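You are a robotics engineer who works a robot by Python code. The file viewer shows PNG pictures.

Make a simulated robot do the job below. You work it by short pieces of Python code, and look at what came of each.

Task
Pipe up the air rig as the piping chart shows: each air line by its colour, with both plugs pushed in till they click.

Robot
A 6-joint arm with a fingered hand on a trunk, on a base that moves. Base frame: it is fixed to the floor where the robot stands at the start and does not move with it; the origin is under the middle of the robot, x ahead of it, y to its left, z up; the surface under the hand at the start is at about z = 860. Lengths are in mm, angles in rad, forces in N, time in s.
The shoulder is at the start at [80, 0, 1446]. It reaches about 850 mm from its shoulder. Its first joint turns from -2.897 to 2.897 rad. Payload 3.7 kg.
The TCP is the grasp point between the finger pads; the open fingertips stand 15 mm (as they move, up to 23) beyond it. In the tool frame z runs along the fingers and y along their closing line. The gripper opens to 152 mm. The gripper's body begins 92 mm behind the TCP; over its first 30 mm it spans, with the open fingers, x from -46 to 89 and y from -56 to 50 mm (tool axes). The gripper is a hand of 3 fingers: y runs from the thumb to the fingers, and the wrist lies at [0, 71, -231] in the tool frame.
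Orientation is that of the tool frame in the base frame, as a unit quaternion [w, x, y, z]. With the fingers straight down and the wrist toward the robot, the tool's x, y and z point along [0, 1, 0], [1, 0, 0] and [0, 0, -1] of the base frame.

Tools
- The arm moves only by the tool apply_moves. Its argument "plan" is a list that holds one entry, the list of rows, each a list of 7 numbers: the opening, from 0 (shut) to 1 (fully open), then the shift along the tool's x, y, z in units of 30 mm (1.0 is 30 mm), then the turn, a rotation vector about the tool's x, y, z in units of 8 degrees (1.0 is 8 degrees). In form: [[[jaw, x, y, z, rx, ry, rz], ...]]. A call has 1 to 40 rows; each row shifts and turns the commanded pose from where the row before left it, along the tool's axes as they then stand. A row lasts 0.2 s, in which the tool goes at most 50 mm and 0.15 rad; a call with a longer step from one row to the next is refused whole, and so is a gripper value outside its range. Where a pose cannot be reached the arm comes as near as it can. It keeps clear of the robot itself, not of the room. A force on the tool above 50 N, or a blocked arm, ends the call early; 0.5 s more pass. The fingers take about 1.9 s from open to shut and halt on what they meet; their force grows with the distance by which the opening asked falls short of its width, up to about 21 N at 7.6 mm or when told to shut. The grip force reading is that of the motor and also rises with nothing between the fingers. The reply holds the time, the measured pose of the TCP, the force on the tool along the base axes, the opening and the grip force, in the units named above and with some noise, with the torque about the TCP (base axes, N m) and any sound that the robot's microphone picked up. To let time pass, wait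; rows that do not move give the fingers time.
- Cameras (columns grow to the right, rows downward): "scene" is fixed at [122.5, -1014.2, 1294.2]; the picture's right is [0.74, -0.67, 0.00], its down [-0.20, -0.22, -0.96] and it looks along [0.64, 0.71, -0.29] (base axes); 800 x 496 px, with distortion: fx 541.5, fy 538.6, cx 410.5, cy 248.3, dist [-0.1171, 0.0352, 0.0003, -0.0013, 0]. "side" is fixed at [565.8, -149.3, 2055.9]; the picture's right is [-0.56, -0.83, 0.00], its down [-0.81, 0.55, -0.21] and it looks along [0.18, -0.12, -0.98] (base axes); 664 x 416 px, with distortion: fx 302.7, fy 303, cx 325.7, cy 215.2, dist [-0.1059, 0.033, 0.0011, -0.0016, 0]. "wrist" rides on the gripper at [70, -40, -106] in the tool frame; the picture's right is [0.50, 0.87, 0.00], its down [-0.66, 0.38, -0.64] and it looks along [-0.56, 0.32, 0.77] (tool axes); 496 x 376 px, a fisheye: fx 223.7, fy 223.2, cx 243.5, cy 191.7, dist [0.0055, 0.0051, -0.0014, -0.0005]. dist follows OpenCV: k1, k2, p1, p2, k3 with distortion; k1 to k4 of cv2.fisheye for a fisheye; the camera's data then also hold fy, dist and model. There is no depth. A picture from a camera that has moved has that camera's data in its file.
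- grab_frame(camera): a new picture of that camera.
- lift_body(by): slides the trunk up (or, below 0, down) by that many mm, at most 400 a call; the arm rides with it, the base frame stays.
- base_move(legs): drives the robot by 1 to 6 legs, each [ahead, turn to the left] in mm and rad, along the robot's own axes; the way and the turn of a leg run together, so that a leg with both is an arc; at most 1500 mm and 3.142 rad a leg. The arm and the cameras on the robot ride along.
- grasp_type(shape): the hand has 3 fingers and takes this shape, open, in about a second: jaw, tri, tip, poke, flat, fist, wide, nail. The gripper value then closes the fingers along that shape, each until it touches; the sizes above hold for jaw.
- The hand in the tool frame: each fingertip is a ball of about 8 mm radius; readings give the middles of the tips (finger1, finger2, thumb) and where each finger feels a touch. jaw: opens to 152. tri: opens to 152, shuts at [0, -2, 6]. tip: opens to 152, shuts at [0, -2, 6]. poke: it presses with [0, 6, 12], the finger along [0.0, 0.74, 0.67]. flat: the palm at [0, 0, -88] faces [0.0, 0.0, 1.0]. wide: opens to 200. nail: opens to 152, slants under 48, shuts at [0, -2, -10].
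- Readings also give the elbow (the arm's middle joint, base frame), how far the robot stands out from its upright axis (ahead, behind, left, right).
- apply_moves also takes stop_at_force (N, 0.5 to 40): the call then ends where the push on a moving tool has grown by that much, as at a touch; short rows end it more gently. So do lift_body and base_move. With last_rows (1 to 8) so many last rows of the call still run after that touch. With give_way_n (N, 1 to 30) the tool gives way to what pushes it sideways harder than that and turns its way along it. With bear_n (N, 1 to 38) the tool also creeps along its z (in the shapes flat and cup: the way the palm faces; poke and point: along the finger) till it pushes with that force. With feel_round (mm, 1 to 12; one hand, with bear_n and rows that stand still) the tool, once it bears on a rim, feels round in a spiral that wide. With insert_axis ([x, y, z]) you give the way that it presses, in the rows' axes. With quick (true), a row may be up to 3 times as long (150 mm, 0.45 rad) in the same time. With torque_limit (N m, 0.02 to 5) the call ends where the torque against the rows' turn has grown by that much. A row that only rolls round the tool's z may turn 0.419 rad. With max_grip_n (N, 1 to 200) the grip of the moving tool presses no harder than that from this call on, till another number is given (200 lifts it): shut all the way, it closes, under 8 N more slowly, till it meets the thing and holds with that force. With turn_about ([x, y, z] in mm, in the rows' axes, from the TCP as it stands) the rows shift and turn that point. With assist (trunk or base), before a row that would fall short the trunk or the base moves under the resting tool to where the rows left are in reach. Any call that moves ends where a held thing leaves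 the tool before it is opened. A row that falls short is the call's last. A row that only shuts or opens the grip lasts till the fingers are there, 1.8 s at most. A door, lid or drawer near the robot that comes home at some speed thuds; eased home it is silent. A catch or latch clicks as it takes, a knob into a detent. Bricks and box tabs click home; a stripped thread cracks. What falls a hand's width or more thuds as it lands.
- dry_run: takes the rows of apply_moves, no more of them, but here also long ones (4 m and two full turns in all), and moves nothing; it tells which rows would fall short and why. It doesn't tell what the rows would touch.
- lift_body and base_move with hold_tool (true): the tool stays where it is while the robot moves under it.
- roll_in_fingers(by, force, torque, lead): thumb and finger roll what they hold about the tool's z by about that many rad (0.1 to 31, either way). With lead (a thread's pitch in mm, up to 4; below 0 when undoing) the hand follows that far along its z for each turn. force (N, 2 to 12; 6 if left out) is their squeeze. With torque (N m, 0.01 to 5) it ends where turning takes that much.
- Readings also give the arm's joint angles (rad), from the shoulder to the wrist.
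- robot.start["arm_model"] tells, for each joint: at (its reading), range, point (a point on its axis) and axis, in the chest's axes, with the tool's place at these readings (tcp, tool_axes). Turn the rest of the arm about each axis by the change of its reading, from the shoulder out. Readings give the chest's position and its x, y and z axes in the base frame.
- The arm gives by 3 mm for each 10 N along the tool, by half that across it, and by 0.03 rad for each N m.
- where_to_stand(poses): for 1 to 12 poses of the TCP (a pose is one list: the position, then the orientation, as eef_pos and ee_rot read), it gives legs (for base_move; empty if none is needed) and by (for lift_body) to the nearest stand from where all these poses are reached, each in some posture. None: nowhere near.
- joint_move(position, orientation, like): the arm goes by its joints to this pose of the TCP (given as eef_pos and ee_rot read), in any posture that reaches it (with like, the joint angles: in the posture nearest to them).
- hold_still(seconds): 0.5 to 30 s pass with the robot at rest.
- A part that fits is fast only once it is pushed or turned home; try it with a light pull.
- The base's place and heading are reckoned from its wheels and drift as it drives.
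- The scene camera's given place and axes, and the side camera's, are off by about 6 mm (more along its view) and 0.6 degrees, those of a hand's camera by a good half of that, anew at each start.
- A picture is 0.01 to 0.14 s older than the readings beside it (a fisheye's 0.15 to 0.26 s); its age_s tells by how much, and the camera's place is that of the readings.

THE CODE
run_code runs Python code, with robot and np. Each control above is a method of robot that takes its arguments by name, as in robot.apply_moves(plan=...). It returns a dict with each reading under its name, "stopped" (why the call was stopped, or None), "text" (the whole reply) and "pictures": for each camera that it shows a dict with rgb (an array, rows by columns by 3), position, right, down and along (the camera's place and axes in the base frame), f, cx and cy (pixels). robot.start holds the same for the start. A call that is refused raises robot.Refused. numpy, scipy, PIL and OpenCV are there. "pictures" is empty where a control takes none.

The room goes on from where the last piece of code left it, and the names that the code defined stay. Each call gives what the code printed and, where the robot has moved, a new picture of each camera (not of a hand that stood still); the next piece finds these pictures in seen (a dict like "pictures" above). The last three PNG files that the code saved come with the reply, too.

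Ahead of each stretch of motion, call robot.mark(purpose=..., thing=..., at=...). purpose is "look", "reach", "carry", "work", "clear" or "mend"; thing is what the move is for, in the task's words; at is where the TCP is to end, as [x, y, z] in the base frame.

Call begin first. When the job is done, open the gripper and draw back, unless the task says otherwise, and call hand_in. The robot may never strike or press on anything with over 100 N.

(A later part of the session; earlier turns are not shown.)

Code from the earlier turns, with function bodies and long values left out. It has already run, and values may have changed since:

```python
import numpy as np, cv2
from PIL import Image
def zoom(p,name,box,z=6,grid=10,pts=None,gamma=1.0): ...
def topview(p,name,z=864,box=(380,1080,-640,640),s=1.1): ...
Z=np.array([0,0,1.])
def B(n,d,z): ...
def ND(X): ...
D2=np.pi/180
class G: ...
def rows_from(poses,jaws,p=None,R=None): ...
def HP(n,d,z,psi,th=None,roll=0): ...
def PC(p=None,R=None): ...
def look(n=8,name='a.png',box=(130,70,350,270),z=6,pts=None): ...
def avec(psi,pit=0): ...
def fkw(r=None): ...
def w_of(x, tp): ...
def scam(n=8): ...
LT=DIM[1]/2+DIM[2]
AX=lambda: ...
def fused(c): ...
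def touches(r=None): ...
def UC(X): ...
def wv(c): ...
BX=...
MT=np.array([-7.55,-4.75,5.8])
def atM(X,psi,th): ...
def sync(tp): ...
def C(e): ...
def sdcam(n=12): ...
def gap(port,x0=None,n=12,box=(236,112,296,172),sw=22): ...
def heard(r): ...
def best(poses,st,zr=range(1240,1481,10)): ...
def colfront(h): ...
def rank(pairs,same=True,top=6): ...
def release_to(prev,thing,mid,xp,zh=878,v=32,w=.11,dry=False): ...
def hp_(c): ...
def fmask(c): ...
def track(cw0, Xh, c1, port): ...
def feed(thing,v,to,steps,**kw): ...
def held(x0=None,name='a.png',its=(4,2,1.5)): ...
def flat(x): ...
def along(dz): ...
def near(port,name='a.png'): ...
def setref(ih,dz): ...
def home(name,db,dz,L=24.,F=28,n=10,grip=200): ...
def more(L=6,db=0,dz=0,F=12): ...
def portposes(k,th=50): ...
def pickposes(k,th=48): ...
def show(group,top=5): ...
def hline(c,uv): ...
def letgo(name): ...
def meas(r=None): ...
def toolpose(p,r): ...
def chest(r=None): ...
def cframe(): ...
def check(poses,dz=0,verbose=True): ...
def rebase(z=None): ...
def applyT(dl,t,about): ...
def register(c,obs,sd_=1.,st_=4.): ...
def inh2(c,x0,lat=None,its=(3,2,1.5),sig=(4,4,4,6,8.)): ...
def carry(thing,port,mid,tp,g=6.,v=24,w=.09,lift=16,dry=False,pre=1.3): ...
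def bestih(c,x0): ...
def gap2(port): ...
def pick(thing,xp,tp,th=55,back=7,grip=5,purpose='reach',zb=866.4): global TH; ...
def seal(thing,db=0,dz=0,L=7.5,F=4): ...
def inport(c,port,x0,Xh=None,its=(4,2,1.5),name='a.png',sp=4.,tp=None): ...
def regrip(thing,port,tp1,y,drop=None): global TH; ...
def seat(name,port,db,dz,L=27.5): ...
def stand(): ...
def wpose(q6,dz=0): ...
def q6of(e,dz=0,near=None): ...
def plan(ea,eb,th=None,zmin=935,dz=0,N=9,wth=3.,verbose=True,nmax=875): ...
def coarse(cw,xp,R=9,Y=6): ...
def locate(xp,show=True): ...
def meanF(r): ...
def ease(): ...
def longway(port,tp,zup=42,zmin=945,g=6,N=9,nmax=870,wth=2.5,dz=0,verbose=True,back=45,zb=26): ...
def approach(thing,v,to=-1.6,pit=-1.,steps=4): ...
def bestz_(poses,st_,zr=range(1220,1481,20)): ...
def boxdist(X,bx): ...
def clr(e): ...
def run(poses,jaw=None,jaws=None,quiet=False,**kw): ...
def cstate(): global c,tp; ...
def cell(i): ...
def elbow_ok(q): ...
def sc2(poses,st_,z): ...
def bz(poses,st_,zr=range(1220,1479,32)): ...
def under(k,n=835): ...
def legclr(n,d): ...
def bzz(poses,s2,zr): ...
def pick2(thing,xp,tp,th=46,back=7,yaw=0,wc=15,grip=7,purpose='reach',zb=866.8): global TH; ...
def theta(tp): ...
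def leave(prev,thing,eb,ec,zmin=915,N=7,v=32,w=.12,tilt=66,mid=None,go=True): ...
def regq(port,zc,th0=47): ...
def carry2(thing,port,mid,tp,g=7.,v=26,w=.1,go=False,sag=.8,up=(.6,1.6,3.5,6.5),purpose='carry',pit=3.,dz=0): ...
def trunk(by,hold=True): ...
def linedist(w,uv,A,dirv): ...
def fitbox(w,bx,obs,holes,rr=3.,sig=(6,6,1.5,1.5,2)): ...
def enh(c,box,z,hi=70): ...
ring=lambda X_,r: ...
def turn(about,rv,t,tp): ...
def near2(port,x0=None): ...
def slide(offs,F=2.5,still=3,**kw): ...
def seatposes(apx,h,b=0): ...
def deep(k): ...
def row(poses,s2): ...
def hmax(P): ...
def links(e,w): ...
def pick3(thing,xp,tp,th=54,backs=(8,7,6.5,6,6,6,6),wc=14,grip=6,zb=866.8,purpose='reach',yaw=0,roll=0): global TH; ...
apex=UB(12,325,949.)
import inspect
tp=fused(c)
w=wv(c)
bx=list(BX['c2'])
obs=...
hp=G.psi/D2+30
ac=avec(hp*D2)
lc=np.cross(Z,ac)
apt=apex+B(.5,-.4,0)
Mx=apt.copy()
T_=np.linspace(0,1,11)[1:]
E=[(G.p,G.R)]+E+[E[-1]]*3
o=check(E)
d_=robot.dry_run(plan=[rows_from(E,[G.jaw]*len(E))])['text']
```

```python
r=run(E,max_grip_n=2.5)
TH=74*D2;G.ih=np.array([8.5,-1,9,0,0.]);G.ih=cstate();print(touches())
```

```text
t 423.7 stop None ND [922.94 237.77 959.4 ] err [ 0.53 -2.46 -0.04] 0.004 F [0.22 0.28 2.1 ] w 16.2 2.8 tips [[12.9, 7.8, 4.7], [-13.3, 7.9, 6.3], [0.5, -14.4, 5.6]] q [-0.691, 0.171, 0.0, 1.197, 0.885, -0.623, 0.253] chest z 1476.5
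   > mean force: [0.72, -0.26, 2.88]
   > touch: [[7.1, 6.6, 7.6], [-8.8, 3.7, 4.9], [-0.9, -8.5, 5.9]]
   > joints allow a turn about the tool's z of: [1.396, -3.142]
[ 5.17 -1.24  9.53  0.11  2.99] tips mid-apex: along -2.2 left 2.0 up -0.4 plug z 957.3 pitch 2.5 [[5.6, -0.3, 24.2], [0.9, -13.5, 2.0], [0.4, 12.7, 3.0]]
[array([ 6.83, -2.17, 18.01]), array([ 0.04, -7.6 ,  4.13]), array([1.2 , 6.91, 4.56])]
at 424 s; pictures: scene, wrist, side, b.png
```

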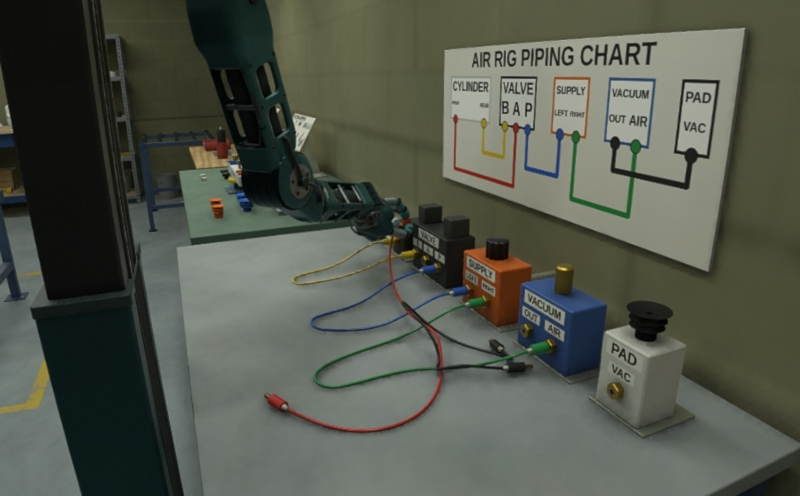

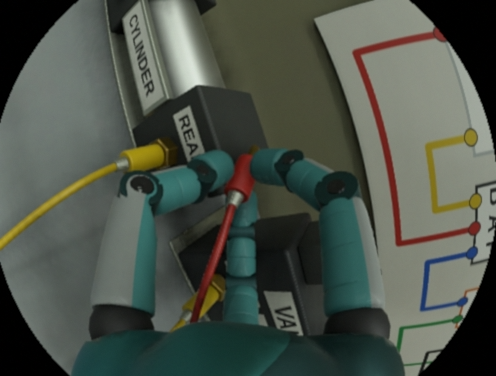

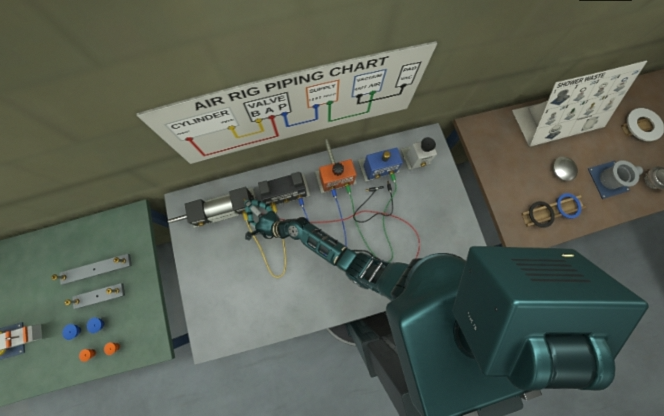

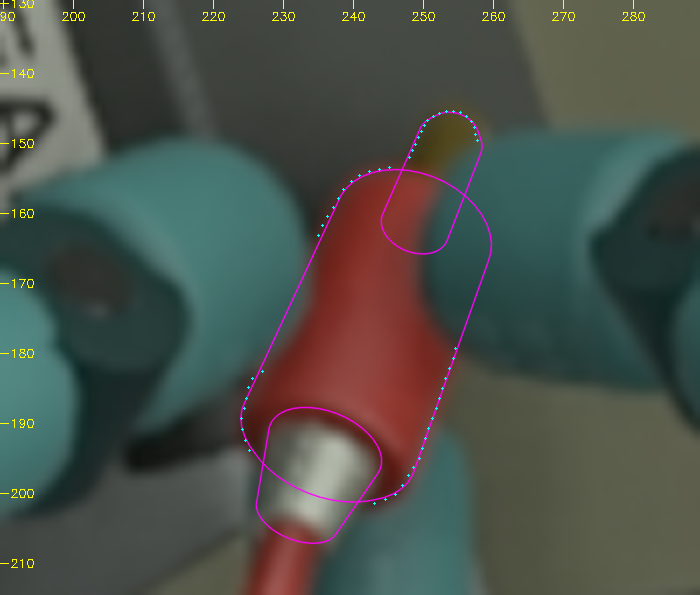

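```python
p0=G.p.copy();E=[(p0+ac*a+Z*z,G.R) for a,z in((0,.3),(0,.6),(0,1.),(0,1.5),(0,3.5),(-.5,6.5),(-1,8.5),(-1,8.5))]
r=run(E,jaws=[G.jaw]+[0]*7,max_grip_n=8);G.ih=np.array([5.2,-1,9.,0,2.]);G.ih=cstate();print(touches())
for zc in(1476,1450,1420,1390,1360):print(zc,regq('A',zc,th0=70))
```

```text
t 425.8 stop None ND [921.22 235.31 967.6 ] err [-0.32 -4.42 -0.34] 0.002 F [ 0.73 -0.29 -0.4 ] w 16.2 5.7 tips [[11.4, 7.1, 3.9], [-13.3, 7.9, 6.3], [0.5, -14.4, 5.6]] q [-0.689, 0.157, 0.0, 1.253, 0.843, -0.654, 0.305] chest z 1475.3
   > touch: [[6.4, 5.2, 6.6], [-9.0, 4.4, 5.0], [-0.5, -7.6, 5.2]]
   > joints allow a turn about the tool's z of: [1.396, -3.665]
[ 4.28 -1.27  8.39  0.01  3.03] tips mid-apex: along -3.7 left 1.1 up 8.7 plug z 965.2 pitch 2.4 [[4.4, -0.4, 22.9], [0.9, -13.5, 2.0], [0.4, 12.7, 3.0]]
[array([ 5.51, -1.3 , 17.03]), array([ 0.18, -8.31,  4.27]), array([0.75, 6.33, 5.52])]
1476 margin 0.40 maxdq 0.22 min|q5| 0.09 minq4 1.12 elbow z 1133
1450 margin 0.90 maxdq 0.13 min|q5| 0.19 minq4 1.29 elbow z 1107
1420 margin 0.91 maxdq 0.10 min|q5| 0.31 minq4 1.45 elbow z 1077
1390 margin 0.79 maxdq 0.08 min|q5| 0.42 minq4 1.59 elbow z 1047
1360 margin 0.67 maxdq 0.06 min|q5| 0.54 minq4 1.72 elbow z 1017
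at 426 s; pictures: scene, wrist, side, b.png
```

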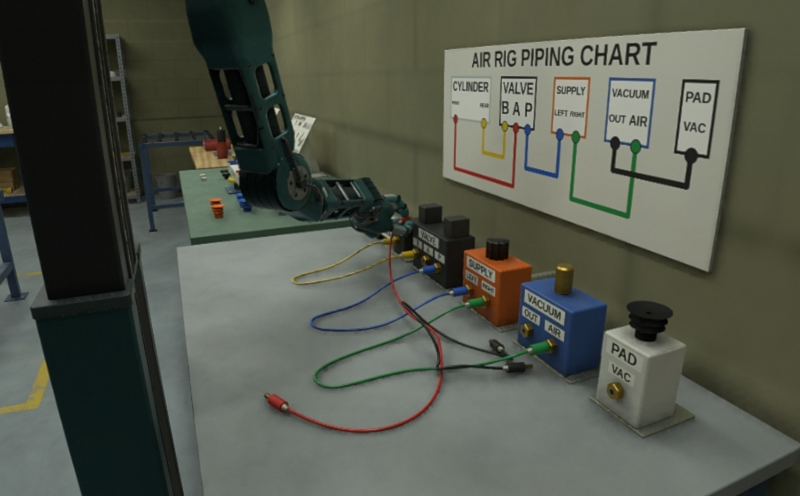

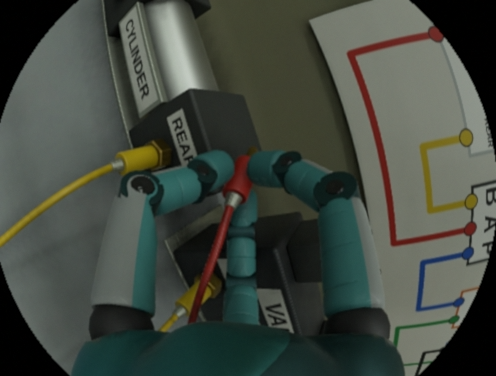

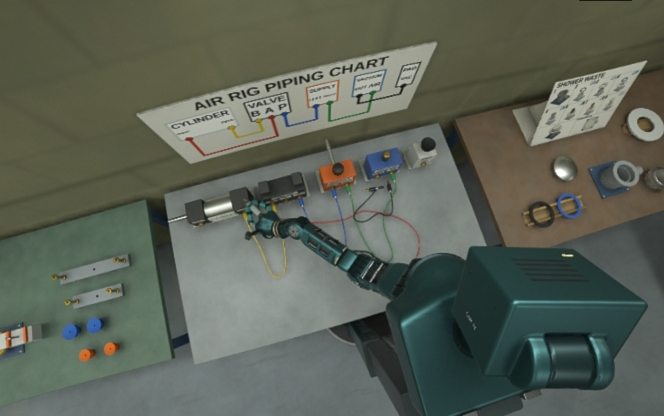

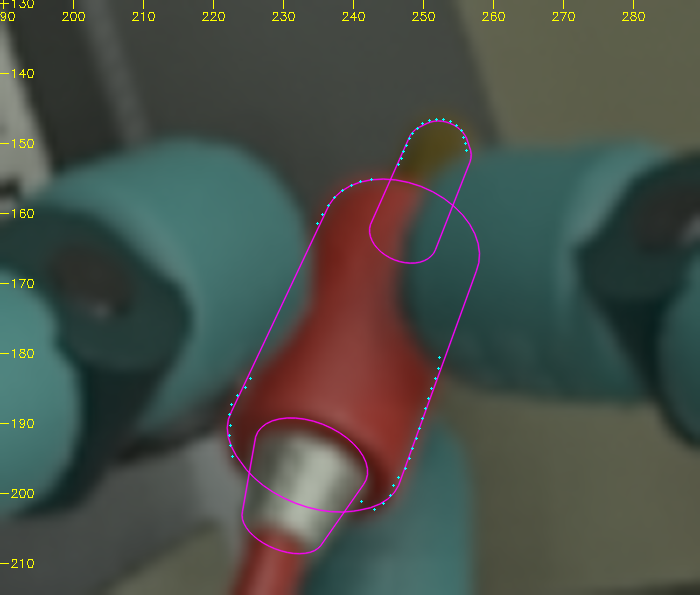

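```python
print(ND(G.X['A']),ND(PC(*tp)),LT)
mid=[atM(Mx-ac*27+Z*960,hp-2,75),HP(874,196,959,20,76),HP(860,150,957,8,77)]
G.r['text']=G.r['text'].replace('mean force','mf')
P=carry2('first red plug to VALVE A','A',mid,tp,g=11,sag=0,up=(1.5,),pit=-3.5,dz=56)
print([clr(e) for e in P[1::2]])
for e in P[::2]:
    ct,ax=w_of(G.ih,e);print(UC(ct+ax*LT),end=' ')
```

```text
[916.39 103.53 904.18] [924.34 237.43 956.84] 30.062516404220972
rows 12 min margin 0.96 min elbow z 1133.0 min q4 1.25 max dq 0.39 end [-0.91 -0.15  1.52 -0.55 -0.36  1.93]
every row is in reach [{'val': (27.5, 0)}, {}, {}, {'val': (28.8, 0)}]
[1.22 1.24 1.24 1.16 1.1  1.07 1.04 0.99 0.96 0.99 1.   1.  ] [ 0.16  0.14  0.09  0.02 -0.04 -0.08 -0.11 -0.16 -0.19 -0.16 -0.15 -0.15]
[{'val': (15.3, 6), 'c2': (-4.4, 0)}, {'val': (20.7, 0), 'c2': (22.6, 0)}, {}, {}, {}, {'val': (28.8, 0)}]
[ 39.03 343.43 968.03] [ 23.01 332.25 969.56] [-10.34 294.47 970.24] [-21.94 247.58 968.98] [-29.31 193.47 965.78] [-11.32 193.25 963.67]
at 426 s; pictures: scene, wrist, side
```

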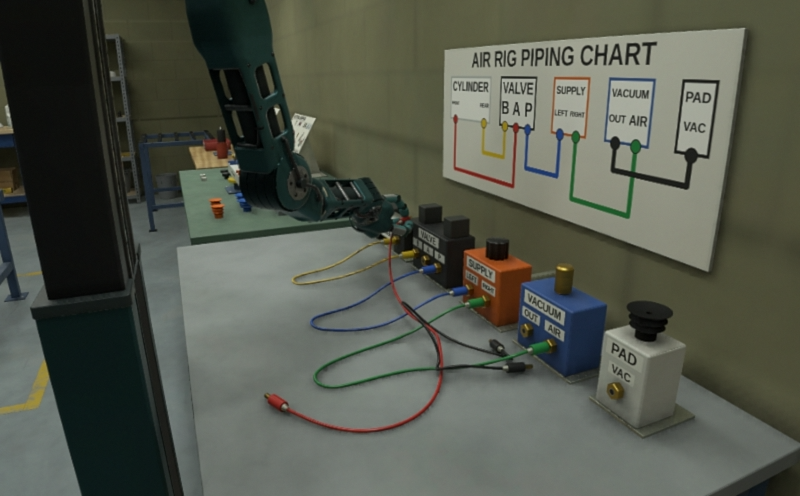

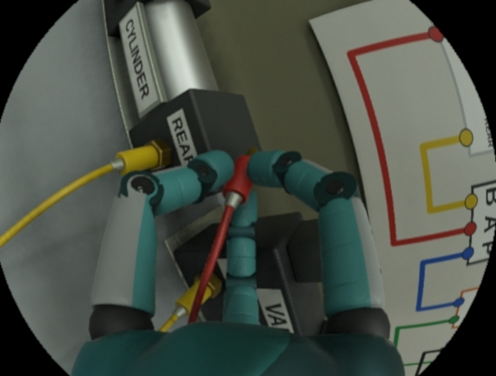

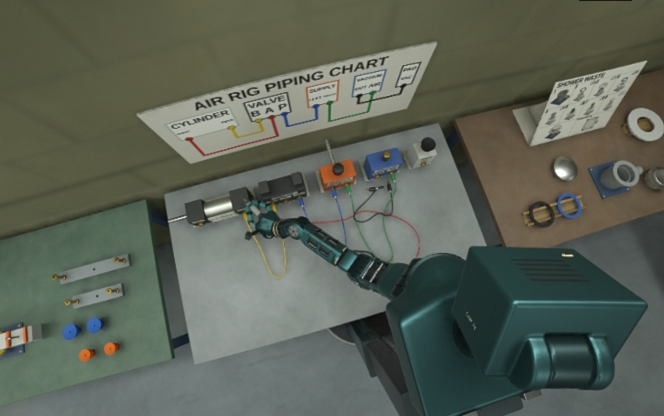

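```python
r=carry2('first red plug to VALVE A','A',mid,tp,g=11,v=17,w=.07,sag=0,up=(1.5,),pit=-3.5,dz=56,go=True)
if isinstance(r,dict) and not r['stopped']:
    c=look(8,name=None);tp=fused(c);cc,f,t_=inh2(c,G.ih,its=(3,2,1.5),sig=(2.,2,3,3,5.));ct,ax=w_of(f[0],tp);print(f[0],'tip-hole',UC(ct+ax*LT)-UC(G.X['A']))
    G.ih=f[0]
```

```text
every row is in reach [{}, {}, {}, {'val': (28.8, 0)}]
stop None [] F [-0.41 -0.03 -1.3 ] w 15.2 5.9 r [12.7 15.5 14.5] touch [array([ 4.5, -1.4, 15.7]), array([-0.05, -9.26,  4.91]), array([0.55, 6.58, 5.19])] q [-0.906, -0.155, 0.0, 1.515, -0.559, -0.339, 1.929]
[ 3.24 -1.17  7.33  1.12  5.2 ] tip-hole [-12.95   2.18  58.47]
at 429 s; pictures: scene, wrist, side
```

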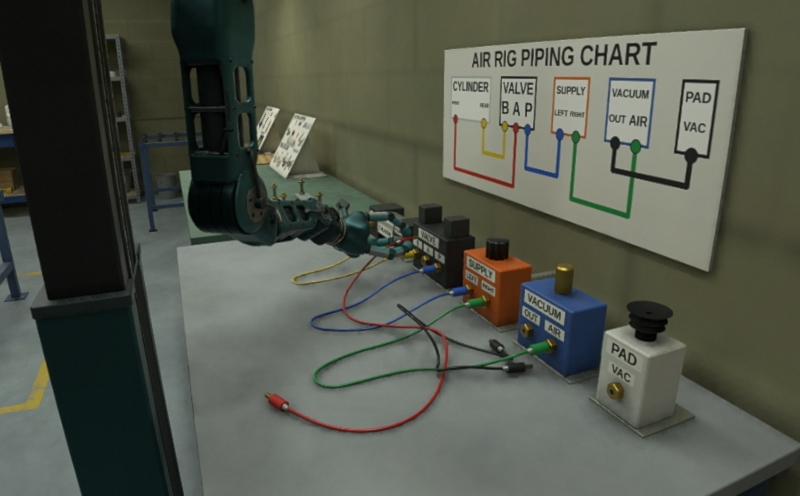

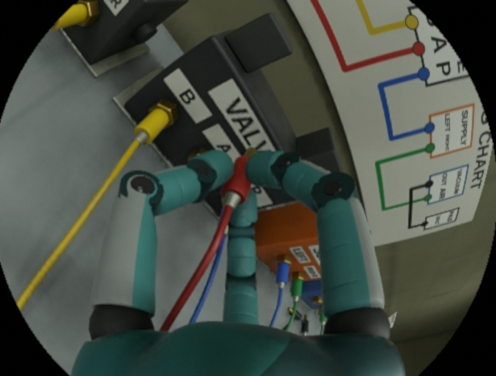

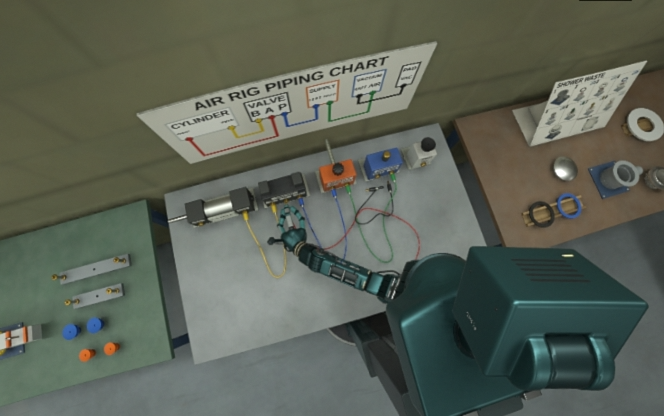

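```python
robot.mark(purpose='carry',thing='first red plug to VALVE A',at=list(map(float,meas()[0]-Z*55)))
r=trunk(-55,hold=False);print(ND(np.array(r['force'])),touches())
ih,Xh,tp=gap('A',G.ih,box=(205,115,295,210))
```

```text
trunk None [] 1421.1 1420.8 moved [ -0.03  -0.22 -54.4 ] fk-meas [ 1.09  0.29 -0.57] w 13.6 5.5
[ 0.41 -0.29 -0.2 ] [array([ 5.75, -0.81, 15.35]), array([ 0.65, -8.85,  4.82]), array([0.61, 6.21, 5.76])]
hole [-0.75 -0.5 ] 190 Xh-map [-1.07 -0.2   0.  ] 
ih [ 4.18 -1.17  8.18  1.18  0.42] [0.44 0.27 0.31 0.67 0.65] f1 [ 5.33 -0.27 21.87] 
tip-hole [-10.62   2.25   1.9 ] yaw,pitch [1.4 4.2] z of 3 readings [906.3 906.9 905.3]
at 431 s; pictures: scene, wrist, side, a.png
```

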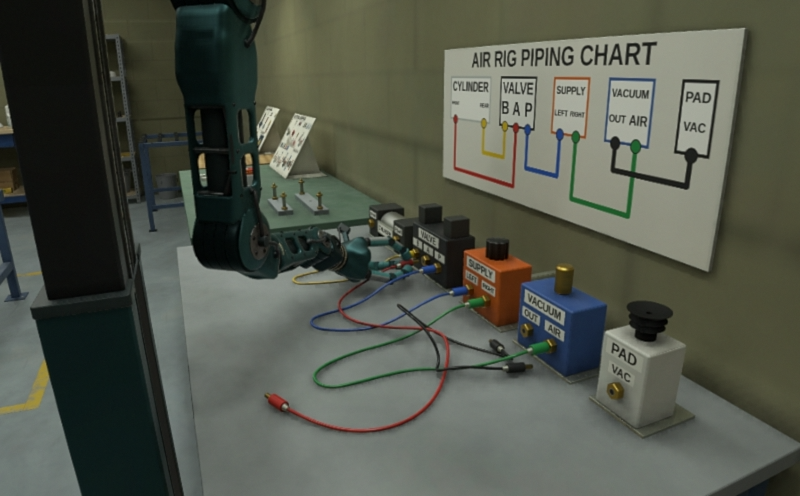

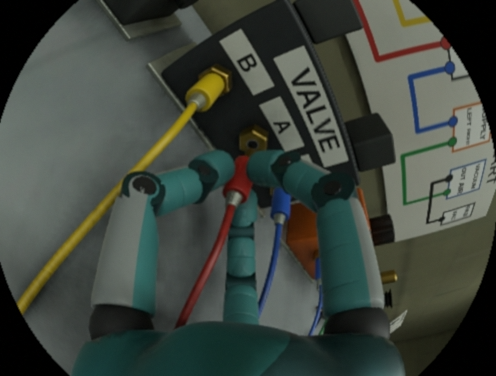

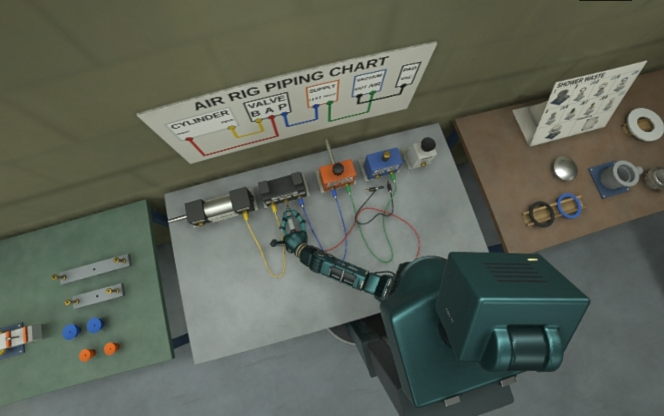

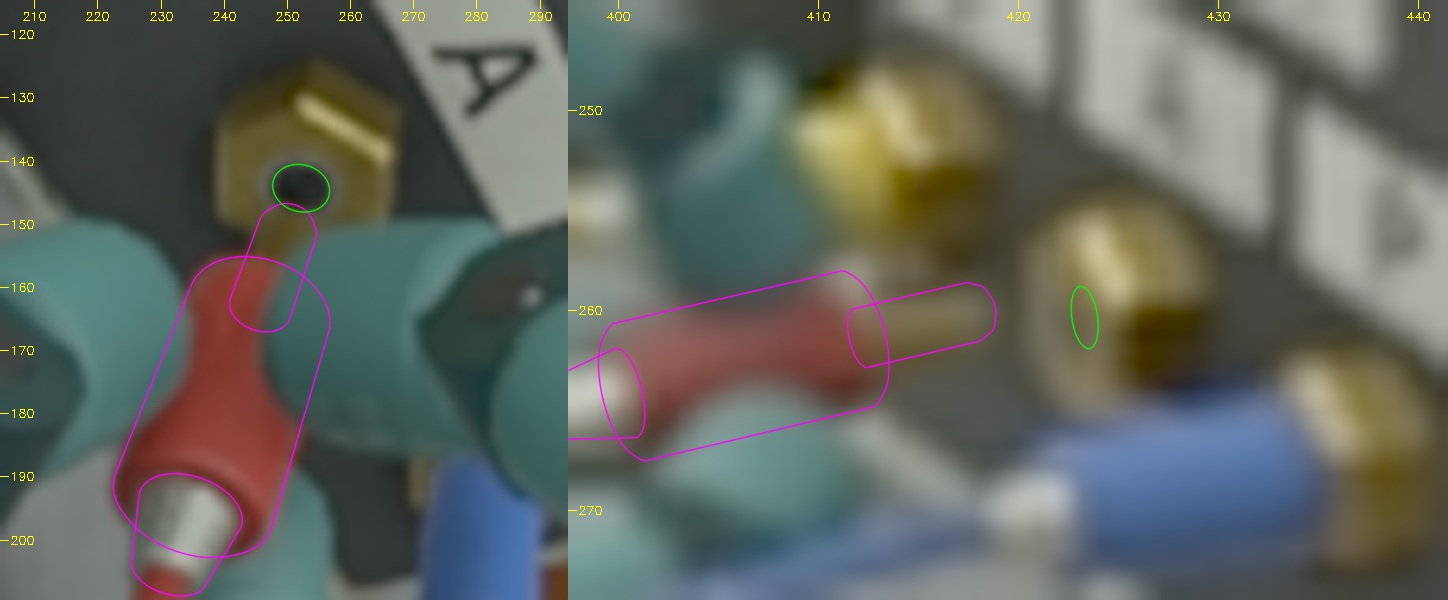

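```python
v=setref(ih,-1.3)
r=approach('first red plug into VALVE A',v,to=-2,pit=0.5,steps=4)
v,tp1=near2('A')
```

```text
tip-hole used [-8.56  1.13  0.6 ]
track 6691 corr [-1.63 -0.35  0.07 -0.04  0.05 -0.02] rms 0.02 of 0.23
[ 4.19 -1.15  8.18  1.45 -0.08] tip-hole [-5.37  0.57  0.71] yaw pitch [0.6 0.7] ref-hole [-39.48   1.44  -7.91] theta 74.8 F [ 0.66 -0.41 -0.8 ] 4.9
at 432 s; pictures: scene, wrist, side, a.png
```

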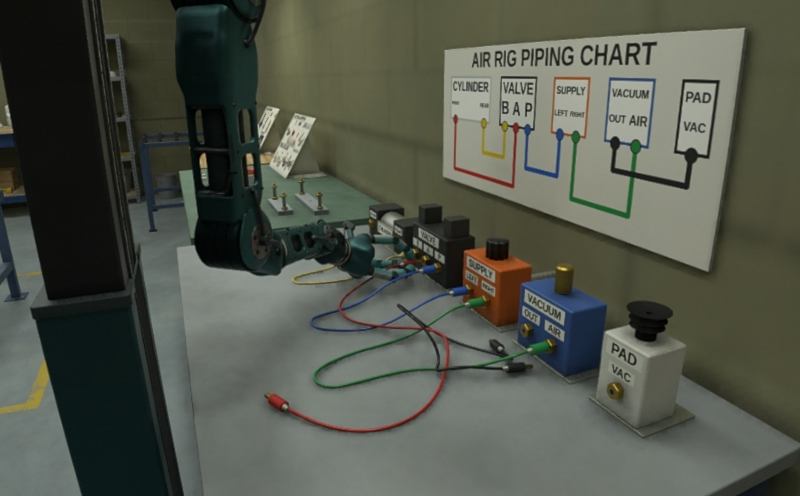

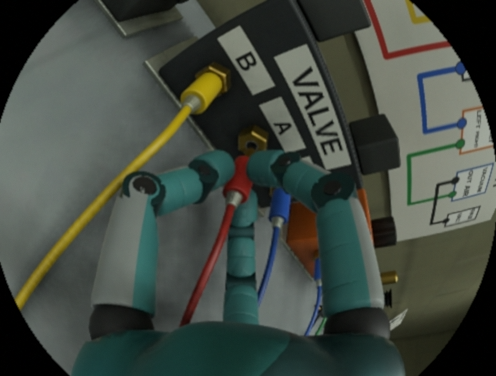

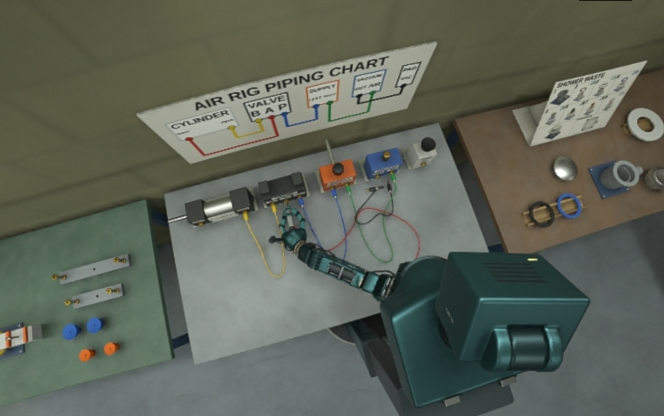

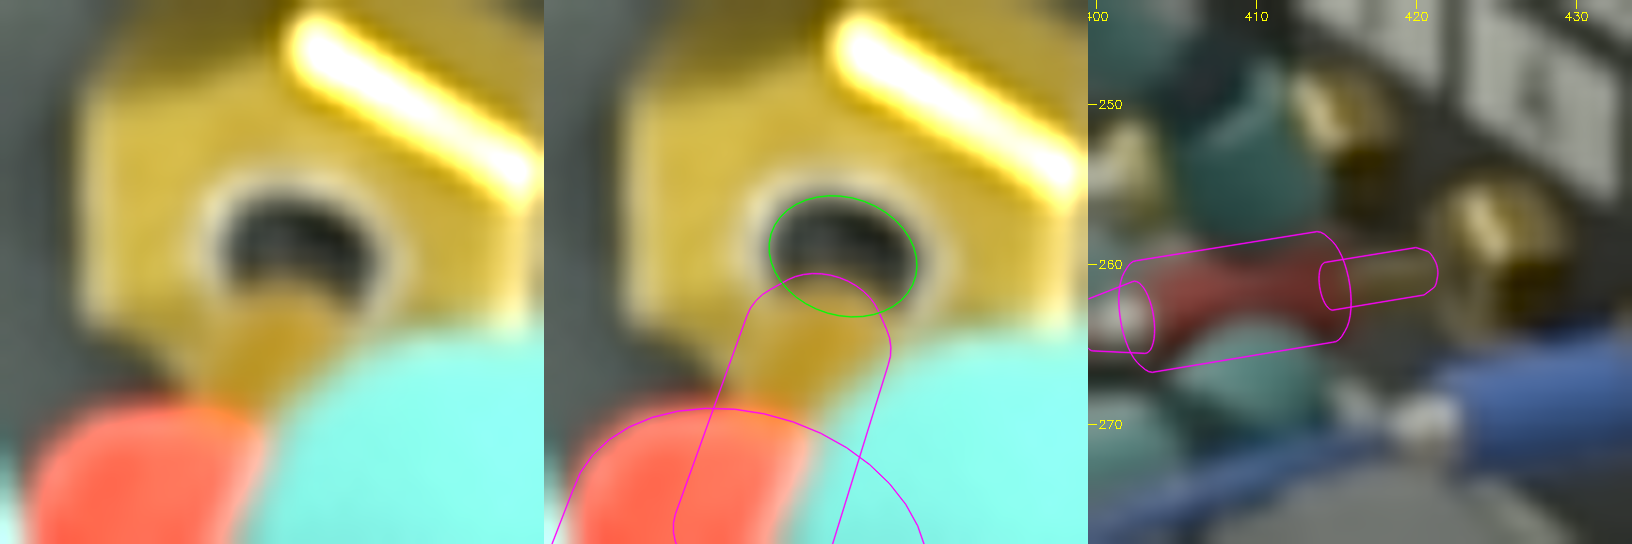

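```python
r=feed('first red plug into VALVE A',np.array([-4.,-.2,-.1]),6.,9,stop_at_force=3);print(r['stopped'],heard(r))
v,tp1=near2('A')
```

```text
stopped in row 10: the force on the tool changed by as much as was asked; the commanded pose now lies on the row's line, as far along as the tool got []
track 6373 corr [-0.04 -0.52  0.06 -0.02  0.05 -0.01] rms 0.03 of 0.231
[ 3.88 -1.31  8.58  3.66  4.45] tip-hole [4.67 2.19 3.44] yaw pitch [2.9 5.3] ref-hole [-28.96   2.04  -7.97] theta 74.9 F [-0.44  0.7   0.7 ] 8.1
at 434 s; pictures: scene, wrist, side, a.png
```

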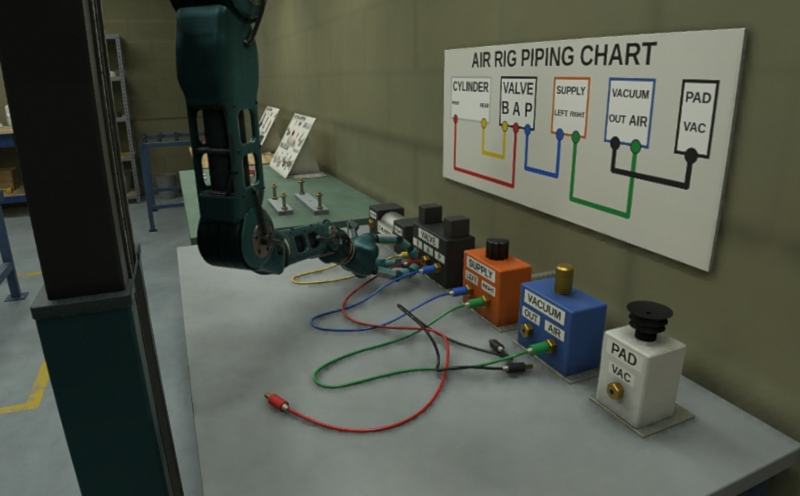

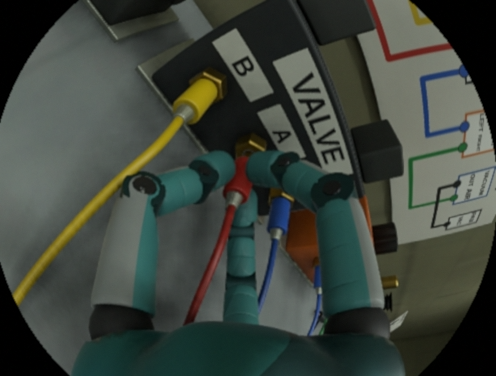

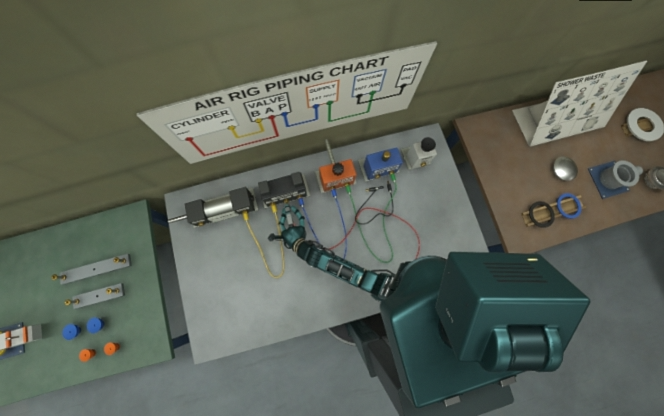

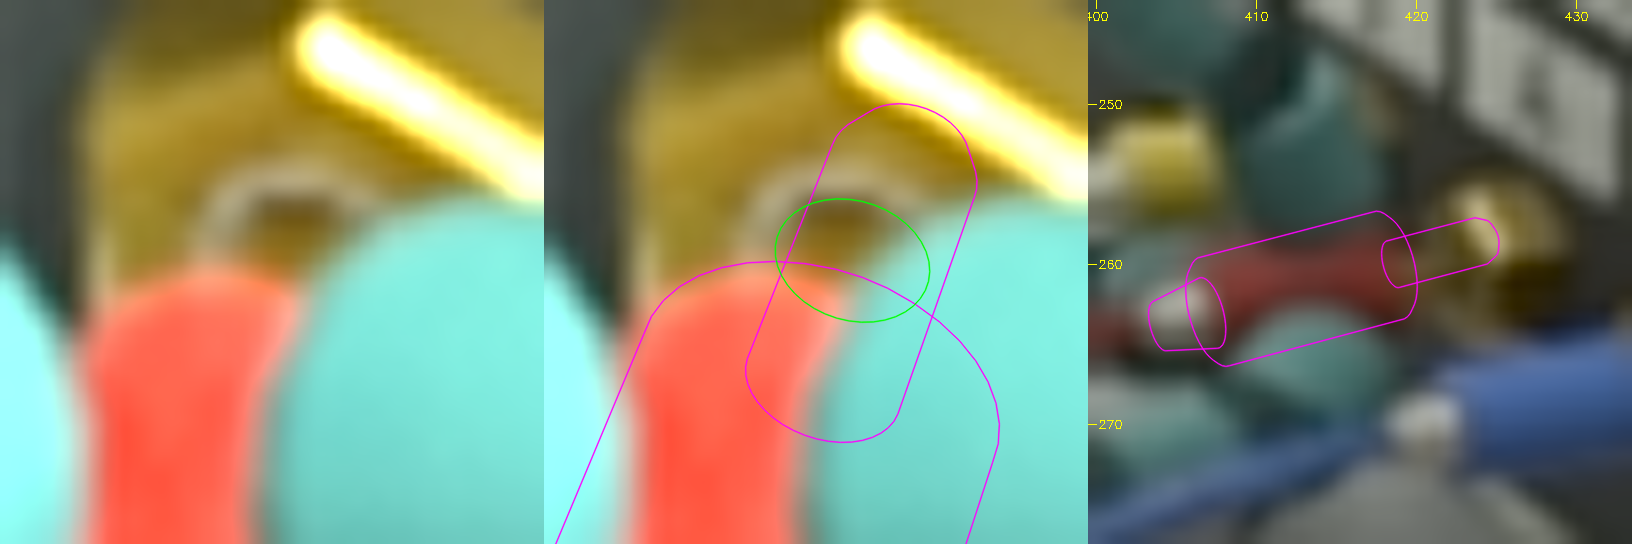

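```python
y3,tp3=seat('first red plug','VALVE A',-1.0,0.,L=25)
```

```text
push: stop None ['heard: snap'] F [-20.64   3.18   1.7 ] moved [15.17 -1.41  1.1 ] cmd-meas [ 9.83  0.41 -1.1 ] w 14.6 20.8 [[3.2, 0.5, 19.6], [-0.2, -13.9, 2.2], [0.9, 10.8, 4.5]]
pull: None [] F [10.28 -0.82  0.9 ] ['mean force: [10.08, -3.16, 1.14]'] moved [-4.3  -0.02  0.3 ]
plug [901.79 103.12 904.35   1.29  -0.06] centre-hole [-13.53  -0.11   0.17] depth 16.5 ref-hole [-18.07   2.49  -6.91]
at 439 s; pictures: scene, wrist, side, a.png
```

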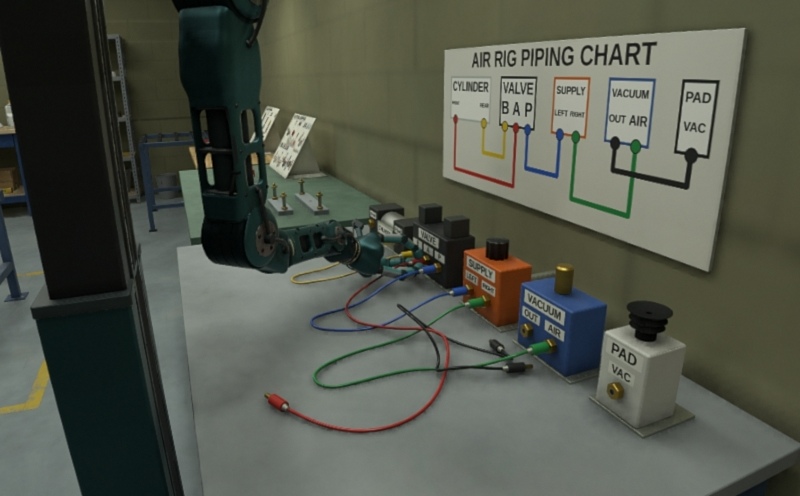

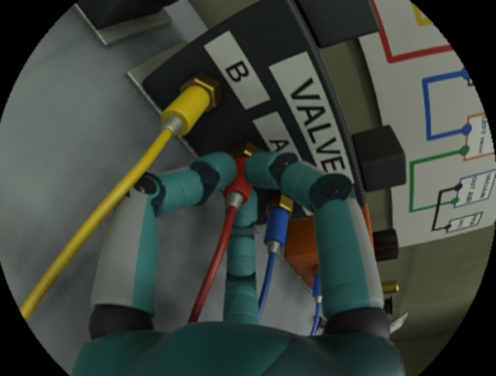

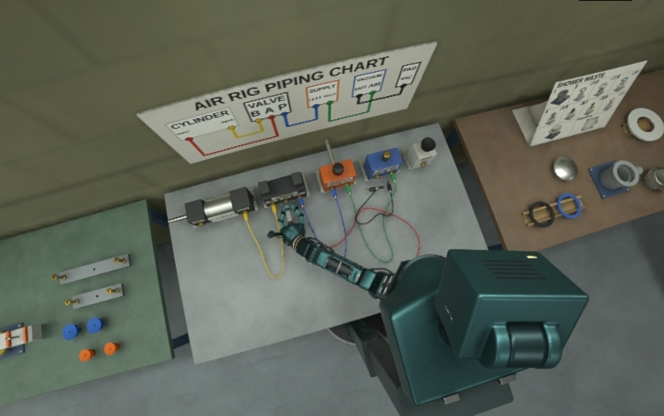

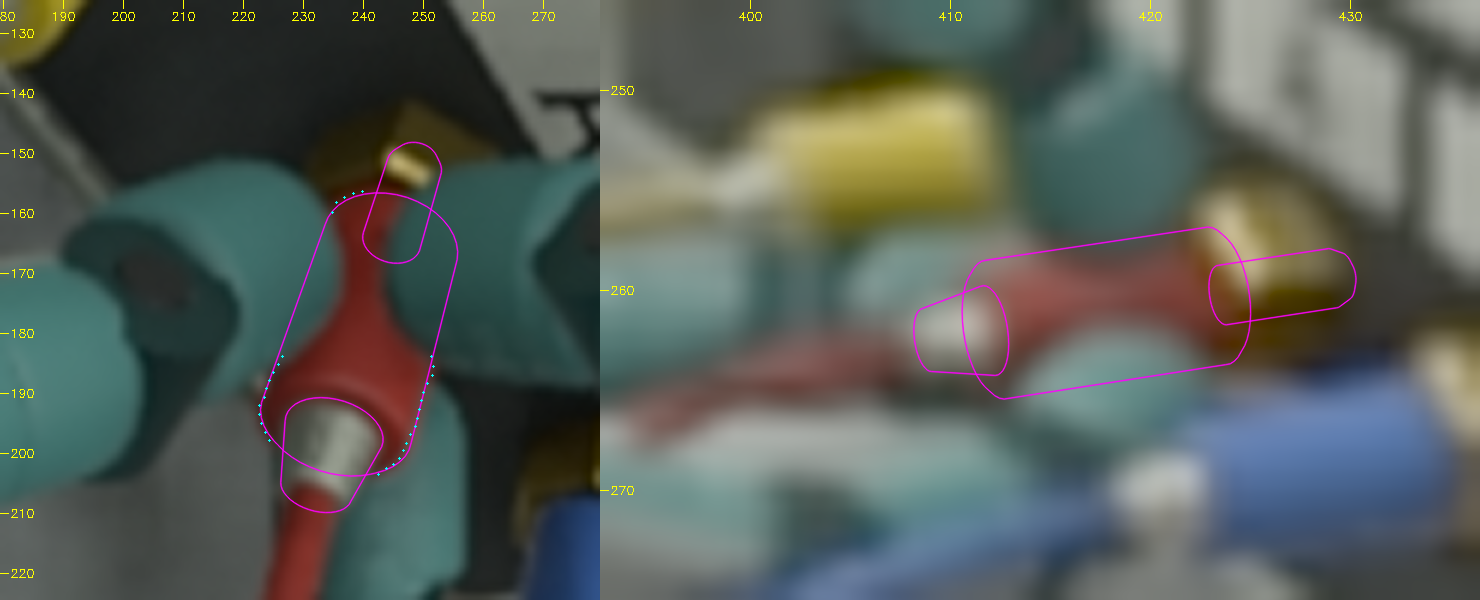

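```python
robot.mark(purpose='clear',thing='first red plug',at=list(map(float,meas()[0]+Z*55)))
r=run([(G.p+AX()*2,G.R)],jaw=28,quiet=True);print(heard(r),ND(np.array(r['force'])),ND(G.p-meas()[0]))
trunk(55,hold=False)
s=scam(12);sd=sdcam(12)
a=topview(sd,None,z=G.zp,box=(440,980,-560,260),s=1.0);b=topview(s,None,z=G.zp,box=(440,980,-560,260),s=1.0)
Image.fromarray(np.hstack([a,b])).save('a.png');zoom(s,'b.png',(250,230,590,450),3.6,gamma=.7);
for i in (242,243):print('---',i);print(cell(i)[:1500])
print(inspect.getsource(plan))
```

```text
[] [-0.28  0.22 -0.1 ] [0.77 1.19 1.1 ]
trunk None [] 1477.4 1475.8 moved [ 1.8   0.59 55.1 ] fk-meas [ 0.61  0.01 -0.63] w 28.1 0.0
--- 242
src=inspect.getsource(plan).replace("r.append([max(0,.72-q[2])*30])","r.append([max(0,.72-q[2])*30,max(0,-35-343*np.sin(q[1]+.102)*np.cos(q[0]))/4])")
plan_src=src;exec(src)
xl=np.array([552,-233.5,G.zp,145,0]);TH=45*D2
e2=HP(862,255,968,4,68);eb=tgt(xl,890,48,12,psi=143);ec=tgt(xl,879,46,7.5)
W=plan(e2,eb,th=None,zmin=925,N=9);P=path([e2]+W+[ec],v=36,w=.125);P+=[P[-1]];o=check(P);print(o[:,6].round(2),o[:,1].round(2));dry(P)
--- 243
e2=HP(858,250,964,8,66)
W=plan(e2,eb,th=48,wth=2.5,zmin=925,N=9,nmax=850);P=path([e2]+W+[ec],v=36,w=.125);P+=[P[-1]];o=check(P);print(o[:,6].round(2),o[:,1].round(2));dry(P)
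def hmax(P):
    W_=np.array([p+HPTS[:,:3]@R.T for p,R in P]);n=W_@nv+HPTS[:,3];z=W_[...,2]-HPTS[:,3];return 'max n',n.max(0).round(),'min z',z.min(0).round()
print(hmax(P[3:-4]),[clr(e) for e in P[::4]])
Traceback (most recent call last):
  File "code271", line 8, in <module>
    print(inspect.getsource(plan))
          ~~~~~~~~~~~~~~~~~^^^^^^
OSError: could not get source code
at 441 s; pictures: scene, wrist, side, a.png, b.png
```

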